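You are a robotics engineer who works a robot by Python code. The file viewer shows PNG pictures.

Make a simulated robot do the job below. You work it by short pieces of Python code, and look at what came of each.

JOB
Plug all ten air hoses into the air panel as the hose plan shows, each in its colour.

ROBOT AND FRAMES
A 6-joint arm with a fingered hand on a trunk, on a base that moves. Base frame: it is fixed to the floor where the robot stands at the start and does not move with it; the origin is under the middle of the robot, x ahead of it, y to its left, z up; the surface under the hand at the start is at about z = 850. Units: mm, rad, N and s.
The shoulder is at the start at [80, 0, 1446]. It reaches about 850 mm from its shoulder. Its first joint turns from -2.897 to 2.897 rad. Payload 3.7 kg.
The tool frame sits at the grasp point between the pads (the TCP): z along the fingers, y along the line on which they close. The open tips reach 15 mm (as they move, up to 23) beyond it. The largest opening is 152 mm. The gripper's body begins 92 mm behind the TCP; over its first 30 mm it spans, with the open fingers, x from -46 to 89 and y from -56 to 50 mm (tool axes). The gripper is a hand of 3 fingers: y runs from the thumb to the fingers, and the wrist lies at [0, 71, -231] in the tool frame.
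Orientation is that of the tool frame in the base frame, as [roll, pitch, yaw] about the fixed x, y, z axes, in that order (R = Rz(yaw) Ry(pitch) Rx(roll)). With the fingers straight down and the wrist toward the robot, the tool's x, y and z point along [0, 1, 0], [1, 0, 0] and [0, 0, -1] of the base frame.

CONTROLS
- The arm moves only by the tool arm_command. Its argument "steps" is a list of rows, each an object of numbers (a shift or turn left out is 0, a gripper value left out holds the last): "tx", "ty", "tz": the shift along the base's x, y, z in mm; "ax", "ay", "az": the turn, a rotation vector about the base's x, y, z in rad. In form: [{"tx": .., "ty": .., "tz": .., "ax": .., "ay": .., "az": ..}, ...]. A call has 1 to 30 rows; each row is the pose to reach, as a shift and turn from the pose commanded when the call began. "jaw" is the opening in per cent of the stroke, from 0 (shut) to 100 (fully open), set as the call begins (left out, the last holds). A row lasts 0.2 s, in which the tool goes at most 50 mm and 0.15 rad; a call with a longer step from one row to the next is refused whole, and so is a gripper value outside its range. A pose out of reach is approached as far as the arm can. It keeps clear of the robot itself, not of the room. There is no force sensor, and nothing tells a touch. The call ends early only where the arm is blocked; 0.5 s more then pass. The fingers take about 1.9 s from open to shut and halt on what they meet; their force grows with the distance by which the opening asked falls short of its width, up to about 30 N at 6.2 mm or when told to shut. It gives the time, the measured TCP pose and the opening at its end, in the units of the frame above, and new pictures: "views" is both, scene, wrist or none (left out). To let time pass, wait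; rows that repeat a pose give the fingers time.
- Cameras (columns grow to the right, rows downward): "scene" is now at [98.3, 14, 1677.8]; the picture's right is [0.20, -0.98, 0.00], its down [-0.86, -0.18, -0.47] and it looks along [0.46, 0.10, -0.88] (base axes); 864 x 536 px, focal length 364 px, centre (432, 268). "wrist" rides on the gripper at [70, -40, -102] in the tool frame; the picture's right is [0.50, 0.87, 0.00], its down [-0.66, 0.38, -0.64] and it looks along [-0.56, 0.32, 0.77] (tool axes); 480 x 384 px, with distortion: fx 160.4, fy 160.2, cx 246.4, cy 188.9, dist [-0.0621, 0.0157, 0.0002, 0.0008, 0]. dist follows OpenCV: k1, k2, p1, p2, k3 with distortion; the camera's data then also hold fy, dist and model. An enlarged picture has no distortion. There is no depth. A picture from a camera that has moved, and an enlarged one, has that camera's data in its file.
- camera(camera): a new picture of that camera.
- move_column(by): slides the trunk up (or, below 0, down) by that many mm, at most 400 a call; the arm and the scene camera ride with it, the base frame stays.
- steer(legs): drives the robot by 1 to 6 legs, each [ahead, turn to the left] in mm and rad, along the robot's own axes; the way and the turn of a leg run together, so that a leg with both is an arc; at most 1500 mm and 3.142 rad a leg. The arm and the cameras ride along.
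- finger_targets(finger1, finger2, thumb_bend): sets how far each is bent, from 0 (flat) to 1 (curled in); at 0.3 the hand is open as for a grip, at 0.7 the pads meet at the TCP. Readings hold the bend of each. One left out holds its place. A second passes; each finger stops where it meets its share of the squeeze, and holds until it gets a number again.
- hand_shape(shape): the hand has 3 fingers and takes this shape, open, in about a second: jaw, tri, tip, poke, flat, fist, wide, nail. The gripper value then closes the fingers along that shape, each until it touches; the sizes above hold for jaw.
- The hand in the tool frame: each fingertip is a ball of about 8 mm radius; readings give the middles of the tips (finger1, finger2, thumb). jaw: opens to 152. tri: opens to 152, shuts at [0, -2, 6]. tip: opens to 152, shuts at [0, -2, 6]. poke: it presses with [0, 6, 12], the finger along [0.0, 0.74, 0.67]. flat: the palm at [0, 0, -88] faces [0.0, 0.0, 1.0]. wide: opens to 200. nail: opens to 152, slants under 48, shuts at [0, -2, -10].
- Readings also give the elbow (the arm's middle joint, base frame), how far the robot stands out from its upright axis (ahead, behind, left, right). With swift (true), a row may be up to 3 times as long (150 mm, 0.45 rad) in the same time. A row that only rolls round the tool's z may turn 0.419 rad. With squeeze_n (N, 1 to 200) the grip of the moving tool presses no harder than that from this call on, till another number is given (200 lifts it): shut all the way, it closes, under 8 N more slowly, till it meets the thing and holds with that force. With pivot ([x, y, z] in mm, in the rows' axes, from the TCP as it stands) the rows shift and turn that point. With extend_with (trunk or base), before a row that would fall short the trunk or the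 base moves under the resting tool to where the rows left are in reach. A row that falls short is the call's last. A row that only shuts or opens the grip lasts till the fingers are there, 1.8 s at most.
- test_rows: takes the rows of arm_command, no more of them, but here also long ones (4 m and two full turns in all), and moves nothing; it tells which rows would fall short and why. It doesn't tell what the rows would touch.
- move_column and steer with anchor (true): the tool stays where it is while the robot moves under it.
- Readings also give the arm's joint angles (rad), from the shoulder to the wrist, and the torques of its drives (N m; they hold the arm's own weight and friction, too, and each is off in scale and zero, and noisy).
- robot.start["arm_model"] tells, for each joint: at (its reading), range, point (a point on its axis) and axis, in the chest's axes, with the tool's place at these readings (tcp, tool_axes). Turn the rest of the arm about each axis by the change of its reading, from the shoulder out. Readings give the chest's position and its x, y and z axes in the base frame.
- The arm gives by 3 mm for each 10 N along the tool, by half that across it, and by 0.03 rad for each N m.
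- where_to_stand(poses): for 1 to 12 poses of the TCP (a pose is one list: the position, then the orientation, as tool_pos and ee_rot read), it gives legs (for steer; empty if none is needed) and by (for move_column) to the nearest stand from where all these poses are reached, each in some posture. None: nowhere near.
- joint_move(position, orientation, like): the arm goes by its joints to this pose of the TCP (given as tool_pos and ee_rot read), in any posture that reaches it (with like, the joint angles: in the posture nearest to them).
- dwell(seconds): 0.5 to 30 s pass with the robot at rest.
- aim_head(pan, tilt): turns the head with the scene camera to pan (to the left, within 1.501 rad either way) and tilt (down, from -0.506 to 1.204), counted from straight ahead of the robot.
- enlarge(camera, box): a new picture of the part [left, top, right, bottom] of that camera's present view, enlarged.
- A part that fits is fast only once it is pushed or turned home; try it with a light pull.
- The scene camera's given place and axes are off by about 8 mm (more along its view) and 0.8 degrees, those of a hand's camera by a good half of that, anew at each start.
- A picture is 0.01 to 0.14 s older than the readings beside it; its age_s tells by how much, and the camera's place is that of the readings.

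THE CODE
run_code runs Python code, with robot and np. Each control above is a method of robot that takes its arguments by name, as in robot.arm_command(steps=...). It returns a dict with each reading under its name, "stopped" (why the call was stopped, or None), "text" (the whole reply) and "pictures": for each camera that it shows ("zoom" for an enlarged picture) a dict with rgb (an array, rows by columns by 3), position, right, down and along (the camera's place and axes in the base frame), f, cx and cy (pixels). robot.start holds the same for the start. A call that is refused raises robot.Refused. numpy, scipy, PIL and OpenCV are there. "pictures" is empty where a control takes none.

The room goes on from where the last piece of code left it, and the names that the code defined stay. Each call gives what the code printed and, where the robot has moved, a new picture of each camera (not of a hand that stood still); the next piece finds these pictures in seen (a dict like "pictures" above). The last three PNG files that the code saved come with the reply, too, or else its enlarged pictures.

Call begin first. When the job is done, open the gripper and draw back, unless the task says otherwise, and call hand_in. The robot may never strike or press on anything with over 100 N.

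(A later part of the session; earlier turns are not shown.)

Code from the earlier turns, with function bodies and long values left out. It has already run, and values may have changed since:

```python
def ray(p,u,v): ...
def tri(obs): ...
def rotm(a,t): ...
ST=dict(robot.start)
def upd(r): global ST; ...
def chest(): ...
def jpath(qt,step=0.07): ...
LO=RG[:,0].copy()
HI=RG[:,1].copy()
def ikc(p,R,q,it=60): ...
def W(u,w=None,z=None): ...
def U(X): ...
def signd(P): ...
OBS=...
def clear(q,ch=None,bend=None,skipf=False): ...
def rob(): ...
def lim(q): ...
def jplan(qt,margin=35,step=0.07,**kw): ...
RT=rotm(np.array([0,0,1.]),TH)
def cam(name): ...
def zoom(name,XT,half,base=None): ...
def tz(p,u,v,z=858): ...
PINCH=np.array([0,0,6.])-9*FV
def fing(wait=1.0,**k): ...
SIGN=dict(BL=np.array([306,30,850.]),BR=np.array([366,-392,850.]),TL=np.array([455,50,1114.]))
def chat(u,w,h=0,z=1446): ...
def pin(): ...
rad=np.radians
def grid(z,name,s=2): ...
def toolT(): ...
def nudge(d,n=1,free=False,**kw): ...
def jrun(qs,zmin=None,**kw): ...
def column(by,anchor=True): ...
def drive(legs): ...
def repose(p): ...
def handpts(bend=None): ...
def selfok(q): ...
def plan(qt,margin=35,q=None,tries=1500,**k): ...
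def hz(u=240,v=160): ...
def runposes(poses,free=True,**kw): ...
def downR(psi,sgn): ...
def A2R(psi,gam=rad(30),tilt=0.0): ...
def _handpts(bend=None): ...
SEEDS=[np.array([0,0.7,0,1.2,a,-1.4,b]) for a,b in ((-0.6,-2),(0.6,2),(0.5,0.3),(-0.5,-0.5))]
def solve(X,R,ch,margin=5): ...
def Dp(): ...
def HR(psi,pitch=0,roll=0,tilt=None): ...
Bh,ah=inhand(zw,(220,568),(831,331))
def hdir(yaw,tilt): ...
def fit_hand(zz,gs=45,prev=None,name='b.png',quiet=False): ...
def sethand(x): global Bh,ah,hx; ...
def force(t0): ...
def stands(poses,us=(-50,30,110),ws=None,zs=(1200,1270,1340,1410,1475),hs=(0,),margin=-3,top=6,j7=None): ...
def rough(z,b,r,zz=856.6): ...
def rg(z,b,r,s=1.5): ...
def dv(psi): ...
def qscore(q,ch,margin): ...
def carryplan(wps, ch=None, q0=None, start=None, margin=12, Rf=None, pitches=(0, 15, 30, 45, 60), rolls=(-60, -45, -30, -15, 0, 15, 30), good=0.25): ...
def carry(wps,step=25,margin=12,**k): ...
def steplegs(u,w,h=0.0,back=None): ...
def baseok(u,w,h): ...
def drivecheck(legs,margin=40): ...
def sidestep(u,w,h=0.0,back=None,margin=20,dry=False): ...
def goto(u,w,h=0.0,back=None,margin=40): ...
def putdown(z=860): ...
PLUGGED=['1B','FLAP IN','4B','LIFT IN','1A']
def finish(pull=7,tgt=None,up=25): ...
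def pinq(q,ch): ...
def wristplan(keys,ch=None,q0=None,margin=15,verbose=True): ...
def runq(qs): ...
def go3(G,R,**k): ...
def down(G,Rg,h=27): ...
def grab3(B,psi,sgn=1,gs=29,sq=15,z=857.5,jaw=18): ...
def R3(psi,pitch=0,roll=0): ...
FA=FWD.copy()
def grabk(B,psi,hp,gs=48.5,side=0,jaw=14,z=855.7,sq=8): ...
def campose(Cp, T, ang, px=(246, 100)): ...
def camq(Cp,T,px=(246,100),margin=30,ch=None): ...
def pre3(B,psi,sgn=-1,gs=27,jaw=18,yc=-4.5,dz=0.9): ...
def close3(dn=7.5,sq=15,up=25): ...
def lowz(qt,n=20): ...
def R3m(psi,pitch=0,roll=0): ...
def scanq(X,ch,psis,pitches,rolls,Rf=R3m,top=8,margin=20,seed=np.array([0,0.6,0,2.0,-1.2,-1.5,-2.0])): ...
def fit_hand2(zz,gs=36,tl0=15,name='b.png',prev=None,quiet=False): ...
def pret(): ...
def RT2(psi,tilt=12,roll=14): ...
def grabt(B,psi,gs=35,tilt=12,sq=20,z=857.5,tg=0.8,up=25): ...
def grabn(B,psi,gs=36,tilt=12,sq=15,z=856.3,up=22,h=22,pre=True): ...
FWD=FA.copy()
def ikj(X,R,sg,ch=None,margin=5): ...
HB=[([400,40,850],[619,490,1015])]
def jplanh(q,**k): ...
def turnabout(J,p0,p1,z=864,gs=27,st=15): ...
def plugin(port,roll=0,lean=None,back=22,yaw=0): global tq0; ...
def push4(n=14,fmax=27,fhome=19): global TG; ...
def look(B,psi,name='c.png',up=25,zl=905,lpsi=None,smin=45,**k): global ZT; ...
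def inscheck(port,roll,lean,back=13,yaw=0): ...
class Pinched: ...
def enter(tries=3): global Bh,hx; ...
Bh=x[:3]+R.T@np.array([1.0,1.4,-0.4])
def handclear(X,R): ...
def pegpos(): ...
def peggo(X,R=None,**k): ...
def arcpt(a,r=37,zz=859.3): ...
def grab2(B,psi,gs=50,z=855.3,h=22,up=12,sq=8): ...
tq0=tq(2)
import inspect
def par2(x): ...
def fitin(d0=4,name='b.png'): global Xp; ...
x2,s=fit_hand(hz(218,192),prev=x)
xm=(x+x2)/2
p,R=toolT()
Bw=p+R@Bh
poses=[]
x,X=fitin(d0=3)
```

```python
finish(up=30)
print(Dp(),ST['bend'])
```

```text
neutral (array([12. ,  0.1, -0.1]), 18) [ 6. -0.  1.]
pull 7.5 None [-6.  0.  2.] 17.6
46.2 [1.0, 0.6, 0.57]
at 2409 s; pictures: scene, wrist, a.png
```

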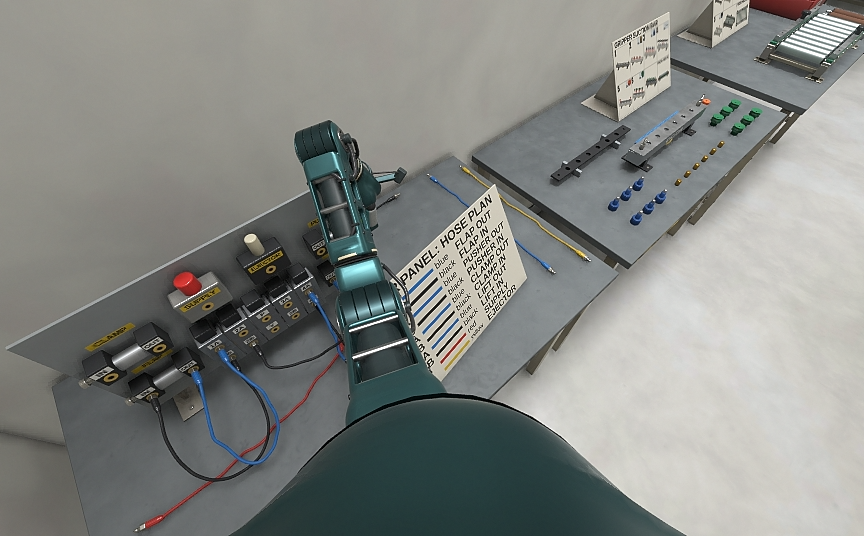

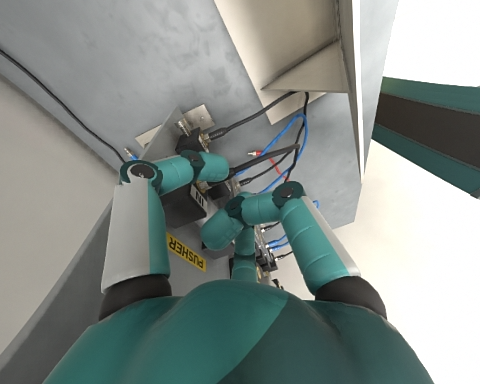

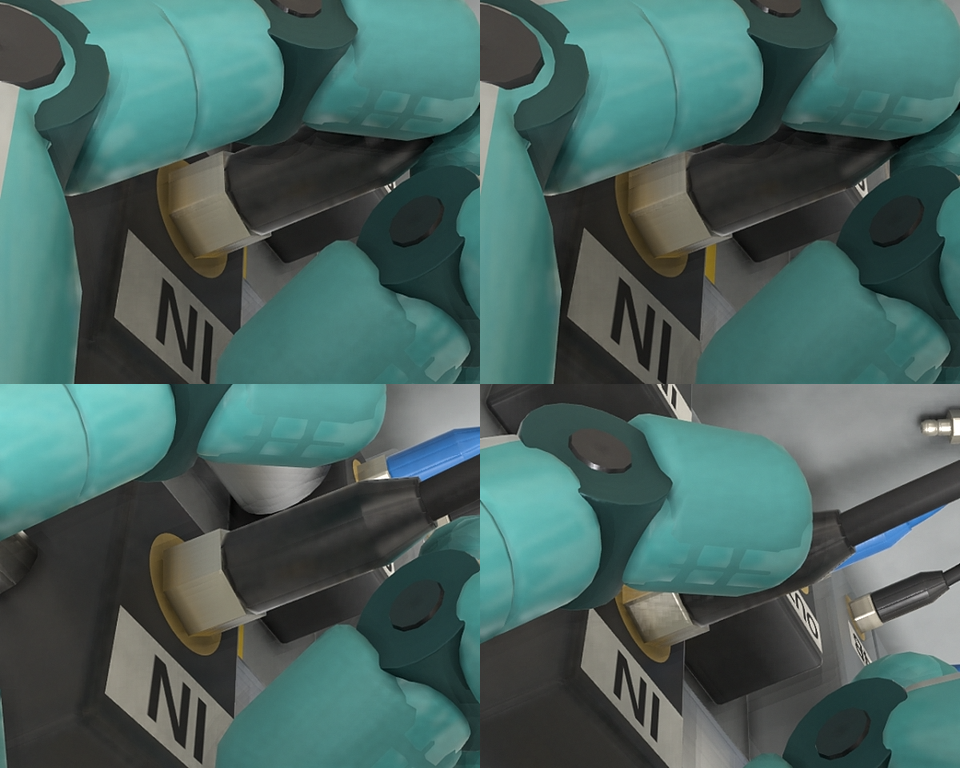

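```python
PLUGGED.append('PUSHER IN');print(PLUGGED)
nudge([-20,0,40],4);print(pin(),toolT()[1].round(2))
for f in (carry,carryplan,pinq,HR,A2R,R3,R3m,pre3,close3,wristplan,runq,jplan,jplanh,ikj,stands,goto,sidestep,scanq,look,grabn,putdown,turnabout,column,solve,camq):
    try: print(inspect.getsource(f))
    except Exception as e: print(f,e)
```

```text
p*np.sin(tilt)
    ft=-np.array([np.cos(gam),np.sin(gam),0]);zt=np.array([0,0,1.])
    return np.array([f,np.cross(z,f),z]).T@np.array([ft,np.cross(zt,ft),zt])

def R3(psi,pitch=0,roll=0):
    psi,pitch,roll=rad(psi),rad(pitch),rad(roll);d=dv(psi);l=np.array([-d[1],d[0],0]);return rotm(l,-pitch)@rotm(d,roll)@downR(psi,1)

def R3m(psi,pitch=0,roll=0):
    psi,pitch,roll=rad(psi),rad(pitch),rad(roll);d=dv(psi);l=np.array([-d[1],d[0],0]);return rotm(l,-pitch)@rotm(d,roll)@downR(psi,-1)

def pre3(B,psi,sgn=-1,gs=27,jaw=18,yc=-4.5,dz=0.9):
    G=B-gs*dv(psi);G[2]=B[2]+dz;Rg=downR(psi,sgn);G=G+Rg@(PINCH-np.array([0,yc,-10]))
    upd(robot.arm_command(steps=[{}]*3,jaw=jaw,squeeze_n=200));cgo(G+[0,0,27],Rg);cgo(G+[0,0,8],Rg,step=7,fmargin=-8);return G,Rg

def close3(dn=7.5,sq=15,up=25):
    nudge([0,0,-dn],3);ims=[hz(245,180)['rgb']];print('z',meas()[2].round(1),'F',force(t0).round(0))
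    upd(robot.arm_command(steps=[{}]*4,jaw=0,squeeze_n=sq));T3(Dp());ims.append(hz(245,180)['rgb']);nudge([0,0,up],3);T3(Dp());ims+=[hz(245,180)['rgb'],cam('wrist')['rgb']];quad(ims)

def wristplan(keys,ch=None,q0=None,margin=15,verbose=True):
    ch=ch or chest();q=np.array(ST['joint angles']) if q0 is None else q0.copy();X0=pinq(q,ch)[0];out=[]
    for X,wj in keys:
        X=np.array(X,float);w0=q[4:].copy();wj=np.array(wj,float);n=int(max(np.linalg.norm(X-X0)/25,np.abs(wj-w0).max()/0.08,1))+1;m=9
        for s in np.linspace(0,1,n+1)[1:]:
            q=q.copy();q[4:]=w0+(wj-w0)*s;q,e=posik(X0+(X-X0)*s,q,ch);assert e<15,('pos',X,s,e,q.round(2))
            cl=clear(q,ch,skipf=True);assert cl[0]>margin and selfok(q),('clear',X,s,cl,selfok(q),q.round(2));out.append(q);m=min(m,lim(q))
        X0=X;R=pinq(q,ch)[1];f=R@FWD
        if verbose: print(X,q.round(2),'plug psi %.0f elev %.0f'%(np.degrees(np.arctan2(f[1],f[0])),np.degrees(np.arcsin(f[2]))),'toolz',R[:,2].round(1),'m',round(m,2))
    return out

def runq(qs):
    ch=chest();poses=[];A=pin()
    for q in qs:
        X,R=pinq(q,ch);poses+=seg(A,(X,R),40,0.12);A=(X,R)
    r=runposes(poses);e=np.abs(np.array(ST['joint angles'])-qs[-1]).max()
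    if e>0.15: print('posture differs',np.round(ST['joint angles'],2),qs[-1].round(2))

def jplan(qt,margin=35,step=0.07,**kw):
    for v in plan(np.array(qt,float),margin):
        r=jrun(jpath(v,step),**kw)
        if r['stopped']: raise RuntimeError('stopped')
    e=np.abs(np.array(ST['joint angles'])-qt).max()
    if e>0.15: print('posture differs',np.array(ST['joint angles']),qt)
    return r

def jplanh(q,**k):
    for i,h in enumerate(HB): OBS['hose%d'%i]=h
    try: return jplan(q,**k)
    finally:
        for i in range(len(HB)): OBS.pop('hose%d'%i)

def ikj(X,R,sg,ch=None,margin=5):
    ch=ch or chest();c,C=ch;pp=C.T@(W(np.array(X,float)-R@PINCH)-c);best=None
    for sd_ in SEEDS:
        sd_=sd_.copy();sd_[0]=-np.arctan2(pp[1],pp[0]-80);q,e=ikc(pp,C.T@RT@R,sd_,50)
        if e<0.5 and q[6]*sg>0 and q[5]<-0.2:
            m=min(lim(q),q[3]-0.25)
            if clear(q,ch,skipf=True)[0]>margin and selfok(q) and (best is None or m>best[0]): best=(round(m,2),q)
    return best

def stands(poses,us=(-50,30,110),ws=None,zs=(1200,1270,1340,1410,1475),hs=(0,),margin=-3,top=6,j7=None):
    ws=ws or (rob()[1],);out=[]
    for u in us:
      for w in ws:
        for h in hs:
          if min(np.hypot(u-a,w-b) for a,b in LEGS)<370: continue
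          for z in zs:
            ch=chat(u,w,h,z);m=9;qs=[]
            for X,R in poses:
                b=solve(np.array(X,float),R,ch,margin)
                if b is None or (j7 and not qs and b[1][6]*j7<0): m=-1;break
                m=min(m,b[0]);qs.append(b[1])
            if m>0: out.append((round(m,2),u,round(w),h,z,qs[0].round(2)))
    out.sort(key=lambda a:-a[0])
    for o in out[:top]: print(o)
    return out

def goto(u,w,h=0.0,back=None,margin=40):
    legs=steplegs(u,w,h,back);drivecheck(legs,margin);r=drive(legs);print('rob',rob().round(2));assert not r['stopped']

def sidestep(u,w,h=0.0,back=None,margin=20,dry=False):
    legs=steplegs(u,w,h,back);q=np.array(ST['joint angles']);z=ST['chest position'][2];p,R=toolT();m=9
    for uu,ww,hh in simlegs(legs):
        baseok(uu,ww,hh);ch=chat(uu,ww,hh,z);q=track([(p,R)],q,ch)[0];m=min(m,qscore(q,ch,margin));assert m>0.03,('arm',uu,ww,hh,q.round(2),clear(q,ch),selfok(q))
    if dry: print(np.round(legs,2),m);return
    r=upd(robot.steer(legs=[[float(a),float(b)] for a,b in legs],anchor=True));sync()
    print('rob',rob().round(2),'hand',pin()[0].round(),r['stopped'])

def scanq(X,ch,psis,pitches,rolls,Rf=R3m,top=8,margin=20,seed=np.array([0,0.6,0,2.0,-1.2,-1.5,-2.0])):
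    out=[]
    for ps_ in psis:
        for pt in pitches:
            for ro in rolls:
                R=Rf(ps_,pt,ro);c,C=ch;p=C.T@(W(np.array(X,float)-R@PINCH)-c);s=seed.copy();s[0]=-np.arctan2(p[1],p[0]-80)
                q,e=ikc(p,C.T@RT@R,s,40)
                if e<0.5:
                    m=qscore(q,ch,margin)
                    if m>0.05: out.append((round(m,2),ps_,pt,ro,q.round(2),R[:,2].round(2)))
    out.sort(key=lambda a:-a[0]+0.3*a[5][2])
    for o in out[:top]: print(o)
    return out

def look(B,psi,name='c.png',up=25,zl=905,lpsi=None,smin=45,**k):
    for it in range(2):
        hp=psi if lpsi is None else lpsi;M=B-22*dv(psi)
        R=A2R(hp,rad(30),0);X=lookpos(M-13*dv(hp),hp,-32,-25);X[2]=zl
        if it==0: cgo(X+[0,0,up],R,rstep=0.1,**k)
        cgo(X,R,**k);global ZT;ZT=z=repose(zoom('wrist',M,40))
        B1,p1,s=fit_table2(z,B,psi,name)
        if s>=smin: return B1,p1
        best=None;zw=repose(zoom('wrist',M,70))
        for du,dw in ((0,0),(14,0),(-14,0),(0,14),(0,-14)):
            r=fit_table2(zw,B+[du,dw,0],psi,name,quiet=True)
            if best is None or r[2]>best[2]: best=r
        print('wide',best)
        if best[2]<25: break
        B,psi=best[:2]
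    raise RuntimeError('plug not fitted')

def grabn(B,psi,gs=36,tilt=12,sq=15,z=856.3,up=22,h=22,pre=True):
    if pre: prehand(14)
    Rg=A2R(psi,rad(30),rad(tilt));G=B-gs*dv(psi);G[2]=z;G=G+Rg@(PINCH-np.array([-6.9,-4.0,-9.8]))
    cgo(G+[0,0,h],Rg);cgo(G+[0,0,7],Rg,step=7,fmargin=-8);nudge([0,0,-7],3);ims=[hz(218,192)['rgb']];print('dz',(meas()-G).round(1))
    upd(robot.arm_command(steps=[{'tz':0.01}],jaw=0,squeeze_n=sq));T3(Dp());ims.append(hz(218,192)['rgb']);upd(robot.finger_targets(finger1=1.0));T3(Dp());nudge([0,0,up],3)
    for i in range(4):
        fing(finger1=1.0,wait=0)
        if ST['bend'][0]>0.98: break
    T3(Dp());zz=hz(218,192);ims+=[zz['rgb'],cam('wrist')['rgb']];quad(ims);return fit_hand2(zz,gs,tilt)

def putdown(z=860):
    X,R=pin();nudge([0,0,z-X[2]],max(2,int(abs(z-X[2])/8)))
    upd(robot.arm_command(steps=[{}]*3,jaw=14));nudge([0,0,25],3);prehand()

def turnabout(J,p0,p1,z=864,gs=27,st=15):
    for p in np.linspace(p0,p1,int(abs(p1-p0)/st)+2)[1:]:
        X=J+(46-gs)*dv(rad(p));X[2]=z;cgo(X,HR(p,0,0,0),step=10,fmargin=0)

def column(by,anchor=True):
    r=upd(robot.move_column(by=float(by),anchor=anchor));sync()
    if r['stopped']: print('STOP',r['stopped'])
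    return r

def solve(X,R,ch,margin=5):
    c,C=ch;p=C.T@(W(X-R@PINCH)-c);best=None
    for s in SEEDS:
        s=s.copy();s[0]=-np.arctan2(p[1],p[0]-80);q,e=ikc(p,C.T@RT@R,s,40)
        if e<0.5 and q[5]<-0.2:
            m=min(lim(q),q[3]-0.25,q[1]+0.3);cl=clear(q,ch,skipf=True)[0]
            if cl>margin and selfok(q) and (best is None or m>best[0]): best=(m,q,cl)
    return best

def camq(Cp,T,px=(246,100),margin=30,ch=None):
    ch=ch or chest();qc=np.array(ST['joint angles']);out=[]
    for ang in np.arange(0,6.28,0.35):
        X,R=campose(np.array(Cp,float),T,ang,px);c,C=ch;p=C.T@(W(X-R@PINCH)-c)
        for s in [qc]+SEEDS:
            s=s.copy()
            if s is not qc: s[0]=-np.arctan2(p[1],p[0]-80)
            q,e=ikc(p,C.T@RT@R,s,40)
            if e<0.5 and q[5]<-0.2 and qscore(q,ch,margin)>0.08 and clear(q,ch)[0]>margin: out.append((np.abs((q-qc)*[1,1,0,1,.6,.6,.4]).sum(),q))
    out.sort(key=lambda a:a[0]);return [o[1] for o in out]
at 2410 s; pictures: scene, wrist
```

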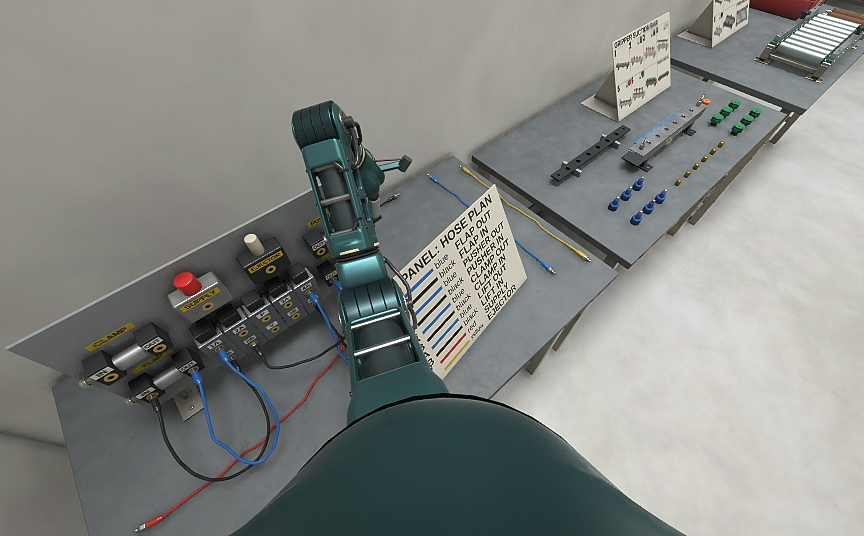

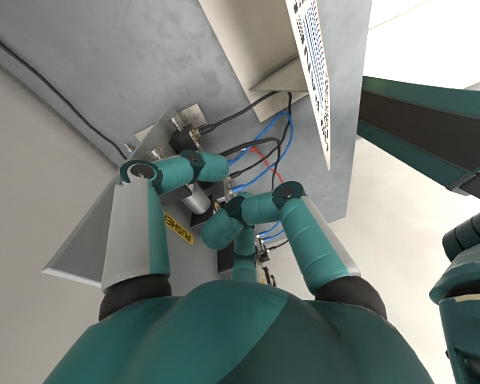

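```python
print(PLUGGED,pin()[0].round(),rob(),ST['chest position'],np.round(ST['joint angles'],2),HB,FWD,FA,PINCH)
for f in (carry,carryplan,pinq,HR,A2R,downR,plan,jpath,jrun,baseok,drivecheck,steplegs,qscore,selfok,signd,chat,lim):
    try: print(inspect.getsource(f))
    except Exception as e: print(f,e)
print(SIGN,LO,HI)
```

```text
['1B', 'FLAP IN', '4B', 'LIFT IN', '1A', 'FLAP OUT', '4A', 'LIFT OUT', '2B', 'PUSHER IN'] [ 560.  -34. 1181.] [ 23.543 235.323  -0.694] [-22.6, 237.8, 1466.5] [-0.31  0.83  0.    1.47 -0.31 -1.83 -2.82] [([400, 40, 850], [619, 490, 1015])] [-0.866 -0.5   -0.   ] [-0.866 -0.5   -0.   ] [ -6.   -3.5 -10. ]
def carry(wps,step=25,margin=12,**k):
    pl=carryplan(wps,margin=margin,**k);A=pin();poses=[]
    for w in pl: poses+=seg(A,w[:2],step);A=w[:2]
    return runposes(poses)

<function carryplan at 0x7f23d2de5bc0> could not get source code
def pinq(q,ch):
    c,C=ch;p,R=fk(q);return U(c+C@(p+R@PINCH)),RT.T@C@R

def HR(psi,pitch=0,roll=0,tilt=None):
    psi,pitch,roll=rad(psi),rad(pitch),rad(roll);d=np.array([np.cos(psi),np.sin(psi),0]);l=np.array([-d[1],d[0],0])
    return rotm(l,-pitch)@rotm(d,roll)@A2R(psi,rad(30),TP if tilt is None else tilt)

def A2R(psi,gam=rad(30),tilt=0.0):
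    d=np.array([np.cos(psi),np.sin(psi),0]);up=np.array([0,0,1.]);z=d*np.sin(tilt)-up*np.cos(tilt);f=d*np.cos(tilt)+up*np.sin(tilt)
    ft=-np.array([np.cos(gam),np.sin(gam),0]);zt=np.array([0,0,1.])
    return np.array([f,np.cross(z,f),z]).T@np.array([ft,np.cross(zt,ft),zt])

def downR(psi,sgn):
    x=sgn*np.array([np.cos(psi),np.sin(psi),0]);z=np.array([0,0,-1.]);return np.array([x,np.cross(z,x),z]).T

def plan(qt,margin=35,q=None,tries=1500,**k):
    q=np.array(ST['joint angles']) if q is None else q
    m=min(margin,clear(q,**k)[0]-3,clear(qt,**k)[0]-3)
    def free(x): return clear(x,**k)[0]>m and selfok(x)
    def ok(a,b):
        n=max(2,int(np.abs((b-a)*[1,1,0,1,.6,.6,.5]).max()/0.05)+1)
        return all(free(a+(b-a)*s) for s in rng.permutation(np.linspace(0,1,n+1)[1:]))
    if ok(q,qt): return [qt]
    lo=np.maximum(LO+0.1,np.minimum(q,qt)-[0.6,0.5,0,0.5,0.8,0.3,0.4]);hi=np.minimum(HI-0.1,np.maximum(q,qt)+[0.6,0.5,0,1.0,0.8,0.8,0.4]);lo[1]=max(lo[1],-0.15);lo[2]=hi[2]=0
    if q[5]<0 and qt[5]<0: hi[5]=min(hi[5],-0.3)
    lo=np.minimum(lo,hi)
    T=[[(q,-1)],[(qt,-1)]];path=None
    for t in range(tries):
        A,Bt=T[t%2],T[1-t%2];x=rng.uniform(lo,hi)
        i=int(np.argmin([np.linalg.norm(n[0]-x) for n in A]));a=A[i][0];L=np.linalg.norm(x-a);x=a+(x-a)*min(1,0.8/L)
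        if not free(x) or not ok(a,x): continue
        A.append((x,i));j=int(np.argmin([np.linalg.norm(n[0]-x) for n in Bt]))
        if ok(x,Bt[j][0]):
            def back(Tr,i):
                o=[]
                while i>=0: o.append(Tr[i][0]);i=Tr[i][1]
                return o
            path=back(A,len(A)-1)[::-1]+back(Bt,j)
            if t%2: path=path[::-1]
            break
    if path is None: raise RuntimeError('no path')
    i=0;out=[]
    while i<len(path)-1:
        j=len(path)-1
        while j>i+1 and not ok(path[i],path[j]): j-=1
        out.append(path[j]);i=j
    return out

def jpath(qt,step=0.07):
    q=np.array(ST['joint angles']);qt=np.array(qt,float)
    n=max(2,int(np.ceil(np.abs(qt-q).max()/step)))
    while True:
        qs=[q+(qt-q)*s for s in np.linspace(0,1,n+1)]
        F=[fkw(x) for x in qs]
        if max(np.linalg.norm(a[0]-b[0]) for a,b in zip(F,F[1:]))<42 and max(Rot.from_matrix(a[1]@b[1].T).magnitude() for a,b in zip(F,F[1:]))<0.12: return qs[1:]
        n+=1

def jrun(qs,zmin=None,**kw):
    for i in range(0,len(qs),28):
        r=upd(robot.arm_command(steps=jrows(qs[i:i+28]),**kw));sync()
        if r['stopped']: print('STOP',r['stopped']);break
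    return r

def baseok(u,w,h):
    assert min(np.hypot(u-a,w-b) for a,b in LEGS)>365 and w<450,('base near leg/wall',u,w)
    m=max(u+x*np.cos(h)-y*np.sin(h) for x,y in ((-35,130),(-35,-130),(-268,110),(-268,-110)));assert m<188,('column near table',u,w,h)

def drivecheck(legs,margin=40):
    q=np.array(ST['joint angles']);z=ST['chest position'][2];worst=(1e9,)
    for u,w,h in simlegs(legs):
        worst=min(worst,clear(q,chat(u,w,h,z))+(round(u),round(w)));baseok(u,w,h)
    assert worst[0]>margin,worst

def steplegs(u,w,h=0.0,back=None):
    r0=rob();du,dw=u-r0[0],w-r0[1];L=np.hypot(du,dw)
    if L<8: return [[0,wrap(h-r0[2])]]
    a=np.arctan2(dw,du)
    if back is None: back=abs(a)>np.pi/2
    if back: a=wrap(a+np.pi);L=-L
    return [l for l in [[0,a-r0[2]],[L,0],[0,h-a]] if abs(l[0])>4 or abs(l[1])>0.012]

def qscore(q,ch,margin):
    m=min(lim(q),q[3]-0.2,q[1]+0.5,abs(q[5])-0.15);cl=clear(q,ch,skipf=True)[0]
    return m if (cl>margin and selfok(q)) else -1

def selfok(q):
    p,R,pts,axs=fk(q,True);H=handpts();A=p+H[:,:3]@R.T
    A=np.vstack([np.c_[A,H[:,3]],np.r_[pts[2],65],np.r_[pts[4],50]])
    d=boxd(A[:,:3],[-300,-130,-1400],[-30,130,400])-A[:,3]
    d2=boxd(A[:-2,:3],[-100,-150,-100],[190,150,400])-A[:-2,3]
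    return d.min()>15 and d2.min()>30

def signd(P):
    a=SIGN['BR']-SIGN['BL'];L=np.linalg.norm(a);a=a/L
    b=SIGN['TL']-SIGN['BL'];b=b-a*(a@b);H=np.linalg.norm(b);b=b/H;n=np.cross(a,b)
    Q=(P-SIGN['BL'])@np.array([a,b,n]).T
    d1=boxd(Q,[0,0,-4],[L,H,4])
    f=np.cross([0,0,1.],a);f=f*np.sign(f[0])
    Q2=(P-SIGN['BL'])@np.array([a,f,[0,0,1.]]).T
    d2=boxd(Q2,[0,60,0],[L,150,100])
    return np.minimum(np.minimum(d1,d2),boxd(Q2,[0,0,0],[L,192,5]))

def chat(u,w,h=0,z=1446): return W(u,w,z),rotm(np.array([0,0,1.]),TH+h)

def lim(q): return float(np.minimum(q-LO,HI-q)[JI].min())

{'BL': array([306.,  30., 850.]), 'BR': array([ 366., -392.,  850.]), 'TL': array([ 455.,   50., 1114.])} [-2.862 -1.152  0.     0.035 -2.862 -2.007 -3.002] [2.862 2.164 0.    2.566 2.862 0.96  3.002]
at 2410 s; pictures: none, as the robot has not moved
```

```python
import time
t_=time.time()
Bk=np.array([867,-323,856.5]);G=Bk-25*dv(rad(-90))
res=[]
for (u,w,h) in ((200,-220,0),(150,-235,0),(190,-100,0),(100,-255,0)):
  for z in (1260,1320,1380,1440):
    ch=chat(u,w,h,z)
    for nm,Rf in (('m',R3m),('p',R3)):
      for ro in (0,15,30,-15,-30):
        R=Rf(-90,0,ro)
        if R[0,2]<-0.05: continue
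        b=solve(G,R,ch,10)
        if b: res.append((round(b[0],2),u,w,z,nm,ro,b[1].round(2),b[2]))
res.sort(key=lambda a:-a[0]+abs(a[5])*0.01)
for r in res[:14]: print(r)
print(time.time()-t_)
```

```text
5.816919565200806
at 2410 s; pictures: none, as the robot has not moved
```

```python
def why(X,R,ch):
    c,C=ch;p=C.T@(W(X-R@PINCH)-c);out=[]
    for s in SEEDS:
        s=s.copy();s[0]=-np.arctan2(p[1],p[0]-80);q,e=ikc(p,C.T@RT@R,s,40)
        out.append((round(e,1),q.round(2).tolist(),clear(q,ch,skipf=True),selfok(q)))
    out.sort(key=lambda a:a[0]);return out[0]
for z in (1260,1380):
    ch=chat(200,-220,0,z)
    for ro in (0,20,40,-20,-40):
        R=R3m(-90,0,ro);print(z,ro,R[:,2].round(2),why(G,R,ch))
print(SEEDS)
```

```text
1260 0 [ 0.  0. -1.] (np.float64(67.3), [0.11, 1.29, 0.0, 0.03, -0.07, -1.82, -0.11], (36.7, 'sign', 2), np.True_)
1260 20 [ 0.34  0.   -0.94] (np.float64(3.0), [0.12, 1.12, 0.0, 0.37, -0.04, -1.84, -0.13], (-4.2, 'sign', 2), np.True_)
1260 40 [ 0.64  0.   -0.77] (np.float64(0.0), [0.14, 0.71, 0.0, 1.19, 0.0, -1.9, -0.14], (-52.3, 'sign', 3), np.True_)
1260 -20 [-0.34 -0.   -0.94] (np.float64(151.1), [0.08, 1.09, 0.0, 0.54, -0.15, -2.01, -0.19], (-11.0, 'sign', 2), np.True_)
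1260 -40 [-0.64 -0.   -0.77] (np.float64(231.9), [0.03, 1.11, 0.0, 0.48, -0.34, -2.01, -0.4], (-6.9, 'sign', 2), np.True_)
1380 0 [ 0.  0. -1.] (np.float64(98.2), [0.11, 0.88, 0.0, 0.59, -0.07, -2.01, -0.12], (30.1, 'sign', 4), np.True_)
1380 20 [ 0.34  0.   -0.94] (np.float64(42.6), [0.12, 0.84, 0.0, 0.6, -0.04, -1.75, -0.12], (17.4, 'sign', 4), np.True_)
1380 40 [ 0.64  0.   -0.77] (np.float64(0.0), [0.14, 0.73, 0.0, 0.67, -0.0, -1.41, -0.14], (-19.6, 'sign', 4), np.True_)
1380 -20 [-0.34 -0.   -0.94] (np.float64(150.2), [0.09, 0.92, 0.0, 0.55, -0.1, -2.01, -0.12], (46.5, 'sign', 4), np.True_)
1380 -40 [-0.64 -0.   -0.77] (np.float64(222.5), [0.04, 0.96, 0.0, 0.46, -0.26, -2.01, -0.32], (61.2, 'sign', 4), np.True_)
[array([ 0. ,  0.7,  0. ,  1.2, -0.6, -1.4, -2. ]), array([ 0. ,  0.7,  0. ,  1.2,  0.6, -1.4,  2. ]), array([ 0. ,  0.7,  0. ,  1.2,  0.5, -1.4,  0.3]), array([ 0. ,  0.7,  0. ,  1.2, -0.5, -1.4, -0.5])]
at 2410 s; pictures: none, as the robot has not moved
```

```python
t_=time.time()
def tryq(X,R,ch,seed):
    c,C=ch;p=C.T@(W(X-R@PINCH)-c);s=np.array(seed,float);s[0]=-np.arctan2(p[1],p[0]-80);return ikc(p,C.T@RT@R,s,40)
res=[]
for (u,w,h) in ((218,-220,0),(218,-120,0),(218,0,0)):
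  for z in (1340,1380,1420,1460):
    ch=chat(u,w,h,z)
    for ro in (30,40,50,60):
        R=R3m(-90,0,ro);q,e=tryq(G,R,ch,[0,0.8,0,0.6,0,-1.4,-0.1])
        if e<0.5: res.append((clear(q,ch,skipf=True),u,w,z,ro,q.round(2)))
res.sort(key=lambda a:-a[0][0])
for r in res[:10]: print(r)
print(time.time()-t_)
```

```text
((43.2, 'sign', 4), 218, -220, 1380, 30, array([ 0.14,  0.88,  0.  ,  0.41, -0.02, -1.46, -0.13]))
((43.2, 'sign', 3), 218, -120, 1340, 30, array([ 0.32,  1.01,  0.  ,  0.29, -0.05, -1.47, -0.31]))
((17.4, 'sign', 4), 218, -220, 1420, 40, array([ 0.15,  0.72,  0.  ,  0.55, -0.  , -1.26, -0.15]))
((12.4, 'sign', 4), 218, -120, 1420, 50, array([ 0.37,  0.71,  0.  ,  0.48,  0.07, -1.03, -0.4 ]))
((5.1, 'sign', 4), 218, 0, 1340, 50, array([ 0.58,  0.92,  0.  ,  0.37,  0.1 , -1.15, -0.61]))
((4.5, 'sign', 4), 218, -120, 1380, 40, array([ 0.34,  0.78,  0.  ,  0.58, -0.  , -1.36, -0.34]))
((2.3, 'table', 44), 218, -220, 1460, 60, array([ 0.17,  0.55,  0.  ,  0.52,  0.09, -0.73, -0.23]))
((-18.5, 'sign', 3), 218, -220, 1340, 30, array([ 0.14,  0.79,  0.  ,  0.76, -0.02, -1.73, -0.14]))
((-30.3, 'sign', 4), 218, -120, 1420, 60, array([ 0.39,  0.57,  0.  ,  0.65,  0.17, -0.91, -0.47]))
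((-38.2, 'sign', 4), 218, -220, 1420, 50, array([ 0.16,  0.54,  0.  ,  0.82,  0.03, -1.18, -0.17]))
0.3489067554473877
at 2410 s; pictures: none, as the robot has not moved
```

```python
qt=np.array([0.0,0.85,0,1.6,0,-1.9,0.0]);print(pinq(qt,chest())[0].round(),clear(qt),clear(qt,chat(210,-220,0,1466)),pinq(qt,chat(210,-220,0,1466))[0].round())
nudge([-25,0,50],3)
jplan(qt);print(pin()[0].round(),np.round(ST['joint angles'],2))
```

```text
[ 587. -240. 1307.] (107.1, 'plate', 44) (32.4, 'wallB', 27) [ 949. -226. 1306.]
[ 588. -240. 1305.] [-0.    0.85  0.    1.6   0.   -1.89  0.  ]
at 2421 s; pictures: scene, wrist
```

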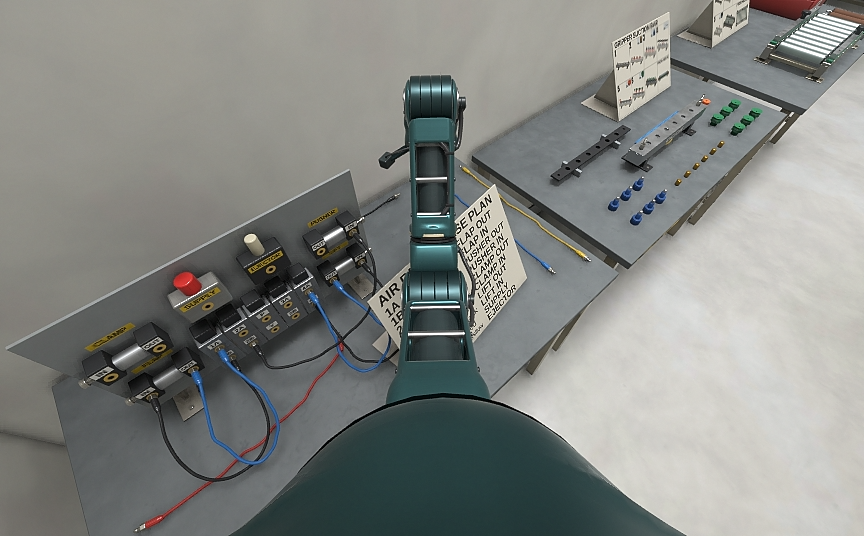

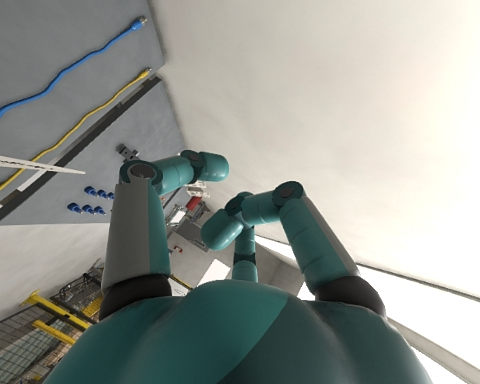

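```python
qt=np.array([0.0,0.85,0,2.15,0,-1.95,0.0]);print(pinq(qt,chat(210,-220,0,1466))[0].round(),clear(qt,chat(210,-220,0,1466)),selfok(qt))
jplan(qt)
goto(-20,-215,0.0,back=False)
upd(robot.aim_head(pan=0.0,tilt=0.85))
```

```text
[ 871. -226. 1487.] (97.2, 'plate', 4) True
rob [ -21.73 -220.7    -0.  ]
at 2433 s; pictures: scene, wrist
```

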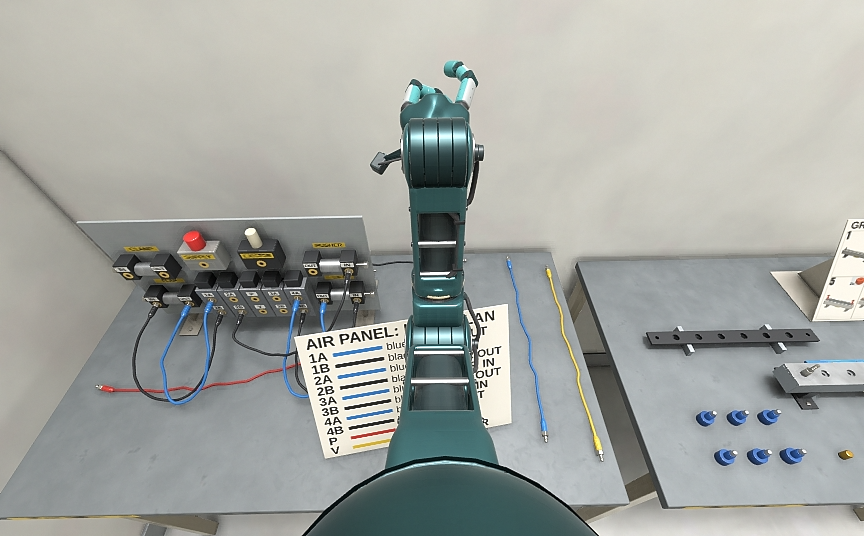

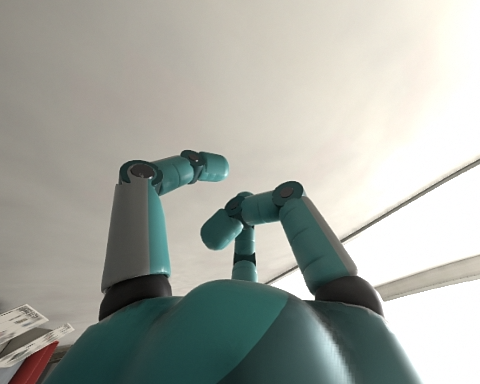

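```python
print({k:v for k,v in ST.items() if k not in ('text','pictures')})
```

```text
{'stopped': None, 'time': 2433.0, 'tool_pos': [681.7, -92.3, 1491.5], 'ee_rot': [1.392, 0.0, 1.761], 'opening': 34.9, 'shape': 'fingers', 'bend': [1.0, 0.6, 0.57], 'fingertips': [[-18.5, -11.3, -46.1], [-23.9, 14.0, 5.8], [0.5, -24.2, -2.9]], 'joint angles': [0.012, 0.85, 0.0, 2.157, 0.014, -1.957, -0.002], 'joint torques': [-0.69, 13.13, -0.46, 3.76, -0.16, 0.92, 0.0], 'elbow': [377.2, -152.3, 1269.2], 'trunk travel left (down, up)': [-826.0, 14.0], 'robot x, y, heading': [20.7, -220.8, 0.188], 'stands out': [685.0, 268.0, 304.0, 304.0], 'chest position': [22.7, -217.0, 1464.5], 'chest axes': [[0.9821, 0.1885, 0.0], [-0.1885, 0.9821, 0.0], [0.0001, 0.0, 1.0]], 'head pan, tilt': [0.0, 0.848], 'arm_model': {'at': [0.02513, 0.87685, 0.0, 0.43529, -0.0178, -2.0101, -0.0267], 'range': [[-2.86234, 2.86234], [-1.15192, 2.16421], [0.0, 0.0], [0.03491, 2.56563], [-2.86234, 2.86234], [-2.00713, 0.95993], [-3.00197, 3.00197]], 'point': [[79.9, 0.0, 98.3], [79.9, 0.0, 0.1], [158.6, -2.0, -65.4], [364.7, -7.1, -191.3], [436.6, -8.9, -246.6], [608.6, -13.3, -292.1], [563.6, -13.3, -345.7]], 'axis': [[0.0, 0.0, -1.0], [-0.0251, -0.9997, 0.0], [0.0, 0.0, 0.0], [-0.0251, -0.9997, 0.0], [0.9664, -0.0242, -0.2557], [-0.0205, -0.9996, 0.0172], [-0.6427, 0.0, -0.7661]], 'slides': [False, False, False, False, False, False, False], 'tcp': [537.9, -13.3, -522.7], 'tool_axes': [[0.0, 1.0, 0.0], [1.0, 0.0, 0.0001], [0.0001, 0.0, -1.0]]}, "joints allow a turn about the tool's z of": [2.967, -2.967], 'stopped in row 6': 'the arm was blocked; the commanded pose is now the measured one', 'taken': '', 'out of reach, approached as far as the arm can': "row 2 (row 2: the arm would meet the robot's body; short by 4.0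 mm and 0.0 rad)", 'the hand was carried 10.0 mm aside': '', 'stopped in leg 1': "the robot was blocked (the scanner: something stands in the base's way); the commanded pose is now the measured one"}
at 2433 s; pictures: none, as the robot has not moved
```

```python
legs=[[226,0.0]];drivecheck(legs,30);r=drive(legs);print(rob().round(3),r['stopped'])
upd(robot.aim_head(pan=0.15,tilt=0.95))
```

```text
[ 209.564 -218.302   -0.004] None
at 2436 s; pictures: scene, wrist
```

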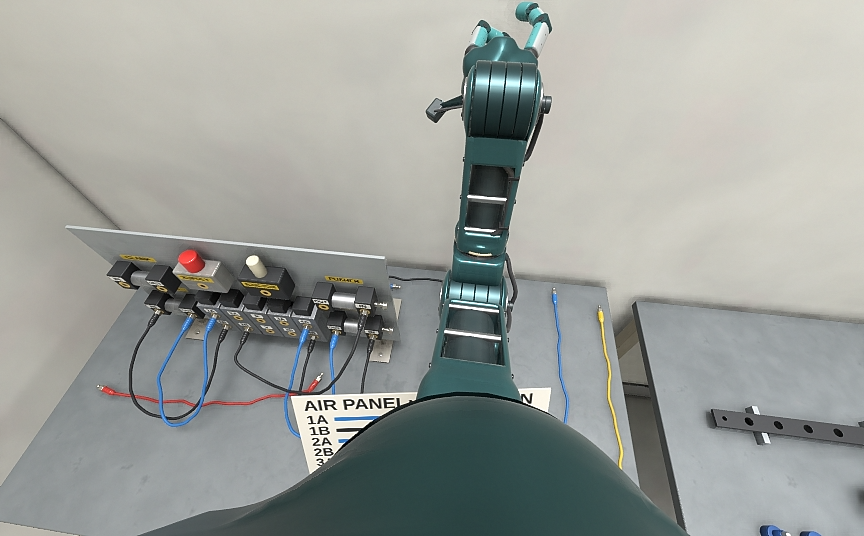

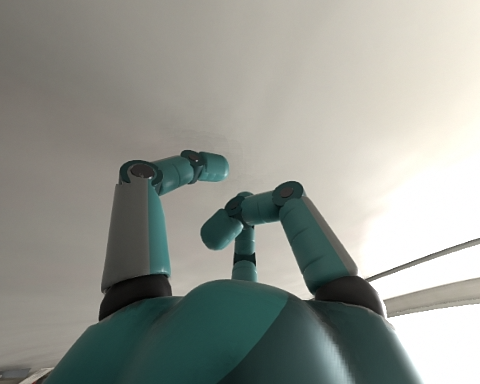

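```python
OBS['gusset']=([690,-50,850],[805,-25,1100])
qs=camq([790,-280,1130],np.array([830,-80,856.]),px=(200,90),margin=35)
print(len(qs));[print(q.round(2),clear(q),pinq(q,chest())[0].round()) for q in qs[:5]]
```

```text
12
[ 0.04  0.65  0.    1.41  0.08 -1.69 -2.38] (36.0, 'sign', 4) [ 798. -161. 1088.]
[ 0.04  0.65  0.    1.41  0.08 -1.69 -2.38] (36.0, 'sign', 4) [ 798. -161. 1088.]
[ 0.04  0.65  0.    1.41  0.08 -1.69 -2.38] (36.0, 'sign', 4) [ 798. -161. 1088.]
[ 0.04  0.65  0.    1.41  0.08 -1.69 -2.38] (36.0, 'sign', 4) [ 798. -161. 1088.]
[ 0.05  0.8   0.    1.1   0.03 -1.73 -2.11] (80.6, 'gusset', 25) [ 823. -165. 1089.]
at 2436 s; pictures: none, as the robot has not moved
```

```python
jplan(qs[4]);upd(robot.dwell(seconds=0.5))
z1=repose(zoom('wrist',np.array([800,-50,870.]),130));grid(z1,'c.png',1.8);print(pin()[0].round(),clear(np.array(ST['joint angles'])))
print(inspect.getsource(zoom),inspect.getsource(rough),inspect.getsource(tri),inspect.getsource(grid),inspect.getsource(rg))
```

```text
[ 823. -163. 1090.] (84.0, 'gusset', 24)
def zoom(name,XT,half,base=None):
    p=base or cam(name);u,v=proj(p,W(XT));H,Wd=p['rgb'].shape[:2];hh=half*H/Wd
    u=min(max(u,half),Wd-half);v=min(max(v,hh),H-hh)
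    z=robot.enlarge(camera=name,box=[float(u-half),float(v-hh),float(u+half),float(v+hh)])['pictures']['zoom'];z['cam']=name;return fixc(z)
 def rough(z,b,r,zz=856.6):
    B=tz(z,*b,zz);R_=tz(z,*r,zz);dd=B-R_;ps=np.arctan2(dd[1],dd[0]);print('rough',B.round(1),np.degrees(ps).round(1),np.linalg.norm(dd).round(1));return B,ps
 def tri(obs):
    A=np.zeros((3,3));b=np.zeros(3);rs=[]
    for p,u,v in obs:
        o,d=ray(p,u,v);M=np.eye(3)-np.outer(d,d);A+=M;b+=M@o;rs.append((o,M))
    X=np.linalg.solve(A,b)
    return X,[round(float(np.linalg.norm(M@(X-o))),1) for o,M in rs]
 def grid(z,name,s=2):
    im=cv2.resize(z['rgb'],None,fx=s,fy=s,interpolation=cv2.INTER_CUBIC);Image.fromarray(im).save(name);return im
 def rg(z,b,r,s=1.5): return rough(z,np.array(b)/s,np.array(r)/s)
at 2444 s; pictures: scene, wrist, c.png
```

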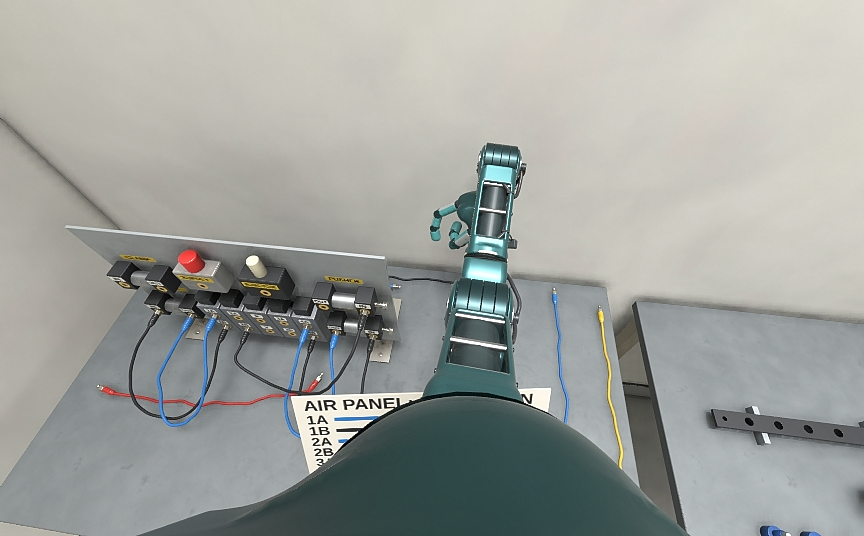

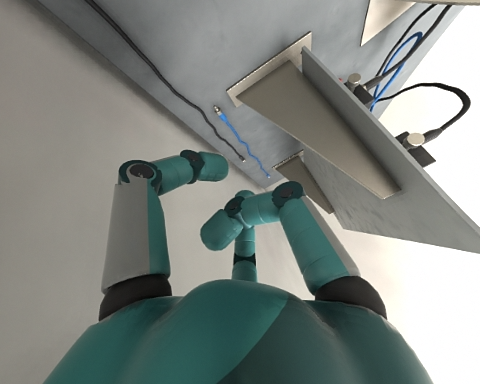

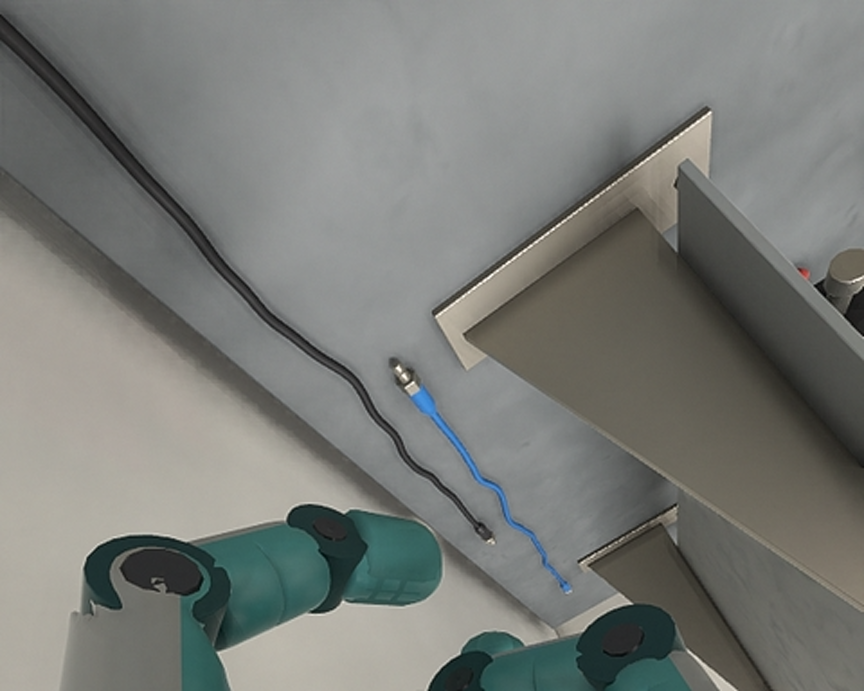

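```python
for n,(a,b,zz) in dict(ball=(397,366,856.5),tail=(432,412,856.5),foot1=(435,316,854),foot2=(467,368,854),foot3=(709,111,854),gus=(465,335,854),gus0=(638,208,854),k1=(0,25,853),k2=(200,243,853),k3=(275,322,853),k4=(350,373,853),k5=(405,455,853),kfar=(490,540,856),bfar=(567,588,856),edge=(0,168,850),edge2=(400,500,850),b1=(480,480,853)).items():
    print(n,tz(z1,a/1.8,b/1.8,zz).round(0))
zw=repose(cam('wrist'))
# gusset top: intersect rays with plane w of gusset
wg=tz(z1,465/1.8,335/1.8,854)[1]
for uv in ((385,199),(402,190),(300,152)):
    o,d=ray(zw,*uv);print(uv,(o+d*(wg-o[1])/d[1]).round(0))
for uv in ((302,47),(345,85),(479,222)):
    o,d=ray(zw,*uv);print('edge',uv,(o+d*(-89-o[1])/d[1]).round(0))
```

```text
ball [828. -34. 856.]
tail [829.  16. 856.]
foot1 [792. -45. 854.]
foot2 [791.   3. 854.]
foot3 [613. -45. 854.]
gus [781. -20. 854.]
gus0 [657. -21. 854.]
k1 [ 863. -220.  853.]
k2 [ 866. -146.  853.]
k3 [ 867. -100.  853.]
k4 [855. -48. 853.]
k5 [867.  41. 853.]
kfar [865. 229. 856.]
bfar [828. 506. 856.]
edge [ 901. -200.  850.]
edge2 [900.  88. 850.]
b1 [832. 125. 853.]
(385, 199) [ 760.  -20. 1141.]
(402, 190) [ 748.  -20. 1140.]
(300, 152) [ 787.  -20. 1089.]
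edge (302, 47) [ 797.  -89. 1087.]
edge (345, 85) [ 796.  -89. 1106.]
edge (479, 222) [ 796.  -89. 1144.]
at 2444 s; pictures: none, as the robot has not moved
```

```python
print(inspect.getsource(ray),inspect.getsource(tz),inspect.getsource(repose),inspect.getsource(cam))
print({k:v for k,v in zw.items() if k!='rgb'})
print(tz(z1,685/1.8,162/1.8,854),tz(zw,302,47,854))
```

```text
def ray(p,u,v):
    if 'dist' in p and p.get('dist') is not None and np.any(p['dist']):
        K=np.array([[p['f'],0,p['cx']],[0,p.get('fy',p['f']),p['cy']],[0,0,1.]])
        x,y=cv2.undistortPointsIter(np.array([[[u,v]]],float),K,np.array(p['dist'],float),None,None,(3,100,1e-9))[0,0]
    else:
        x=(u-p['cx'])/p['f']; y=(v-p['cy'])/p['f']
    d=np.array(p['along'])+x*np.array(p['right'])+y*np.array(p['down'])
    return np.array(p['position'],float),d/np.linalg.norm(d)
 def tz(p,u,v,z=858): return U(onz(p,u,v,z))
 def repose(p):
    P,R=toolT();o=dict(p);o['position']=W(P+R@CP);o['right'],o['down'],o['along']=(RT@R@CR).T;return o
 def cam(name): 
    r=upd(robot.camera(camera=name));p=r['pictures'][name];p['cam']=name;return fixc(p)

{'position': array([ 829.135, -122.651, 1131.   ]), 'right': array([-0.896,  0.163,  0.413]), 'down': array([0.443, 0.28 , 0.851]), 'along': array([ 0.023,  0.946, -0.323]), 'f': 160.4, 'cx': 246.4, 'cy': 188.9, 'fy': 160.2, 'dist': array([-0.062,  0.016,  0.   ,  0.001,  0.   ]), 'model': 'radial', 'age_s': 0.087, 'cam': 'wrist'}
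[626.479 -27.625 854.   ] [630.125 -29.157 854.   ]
at 2444 s; pictures: none, as the robot has not moved
```

```python
def tplane(p,u,v,ax,val):
    o,d=ray(p,u,v);o2=U(o);d2=U(o+d)-o2;return o2+d2*(val-o2[ax])/d2[ax]
for uv in ((385,199),(402,190)): print(uv,tplane(zw,*uv,1,-20).round(0))
for uv in ((302,52),(306,48),(345,90),(440,190),(479,228)):
    print('edge',uv,tplane(zw,*uv,1,-89).round(0),tplane(zw,*uv,0,668).round(0))
s_=cam('scene')
for uv in ((386,257),(399,342)): print('scene',uv,tplane(s_,*uv,0,668).round(0))
```

```text
(385, 199) [ 680.  -20. 1153.]
(402, 190) [ 656.  -20. 1152.]
edge (302, 52) [673. -89. 928.] [668. -80. 919.]
edge (306, 48) [666. -89. 926.] [668. -92. 930.]
edge (345, 90) [ 668.  -89. 1018.] [ 668.  -88. 1017.]
edge (440, 190) [ 667.  -89. 1161.] [ 668.  -90. 1160.]
edge (479, 228) [ 666.  -89. 1199.] [ 668.  -92. 1198.]
scene (386, 257) [ 668.  -73. 1219.]
scene (399, 342) [668. -64. 863.]
at 2444 s; pictures: none, as the robot has not moved
```

```python
OBS.pop('gusset')
for i,(z0,z1_) in enumerate(((850,880),(880,910),(910,950),(950,1000),(1000,1070),(1070,1155))):
    OBS['gus%d'%i]=([657,-24,z0],[783-0.34*(z0-850),-16,z1_])
OBS['foot']=([613,-45,850],[792,3,855])
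OBS['plate']=([666,-90,850],[680,521,1245])
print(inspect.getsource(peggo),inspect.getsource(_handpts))
t=fing(finger1=1,finger2=0.36,thumb_bend=0.95);print(t,ST['bend'])
print(handpts().round(0))
```

```text
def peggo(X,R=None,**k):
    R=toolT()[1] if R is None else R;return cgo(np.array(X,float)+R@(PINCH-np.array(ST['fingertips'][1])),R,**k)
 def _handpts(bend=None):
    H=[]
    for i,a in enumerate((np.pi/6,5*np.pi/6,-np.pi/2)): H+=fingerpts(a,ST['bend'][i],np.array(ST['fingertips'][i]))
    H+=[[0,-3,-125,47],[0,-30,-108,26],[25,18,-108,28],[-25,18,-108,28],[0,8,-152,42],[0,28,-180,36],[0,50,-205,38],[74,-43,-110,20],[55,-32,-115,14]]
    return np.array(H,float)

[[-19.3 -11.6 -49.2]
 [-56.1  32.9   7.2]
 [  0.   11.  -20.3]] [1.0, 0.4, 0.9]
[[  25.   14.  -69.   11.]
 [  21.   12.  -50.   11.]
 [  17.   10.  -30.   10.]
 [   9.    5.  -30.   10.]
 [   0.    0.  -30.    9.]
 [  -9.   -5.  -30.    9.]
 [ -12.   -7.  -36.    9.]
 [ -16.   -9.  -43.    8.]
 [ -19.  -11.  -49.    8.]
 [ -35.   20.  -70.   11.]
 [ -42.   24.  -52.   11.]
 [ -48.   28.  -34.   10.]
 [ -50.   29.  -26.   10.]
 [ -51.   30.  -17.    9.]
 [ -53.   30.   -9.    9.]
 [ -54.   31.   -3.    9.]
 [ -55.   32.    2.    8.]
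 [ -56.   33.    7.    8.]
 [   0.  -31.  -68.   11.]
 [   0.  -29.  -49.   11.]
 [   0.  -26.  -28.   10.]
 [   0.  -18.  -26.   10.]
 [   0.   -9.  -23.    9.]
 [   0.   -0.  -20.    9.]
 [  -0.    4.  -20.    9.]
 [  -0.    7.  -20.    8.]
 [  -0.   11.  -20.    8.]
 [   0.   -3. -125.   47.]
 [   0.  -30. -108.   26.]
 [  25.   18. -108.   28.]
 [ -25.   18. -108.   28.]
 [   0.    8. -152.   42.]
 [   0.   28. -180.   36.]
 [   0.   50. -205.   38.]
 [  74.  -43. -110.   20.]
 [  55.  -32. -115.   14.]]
at 2446 s; pictures: scene, wrist
```

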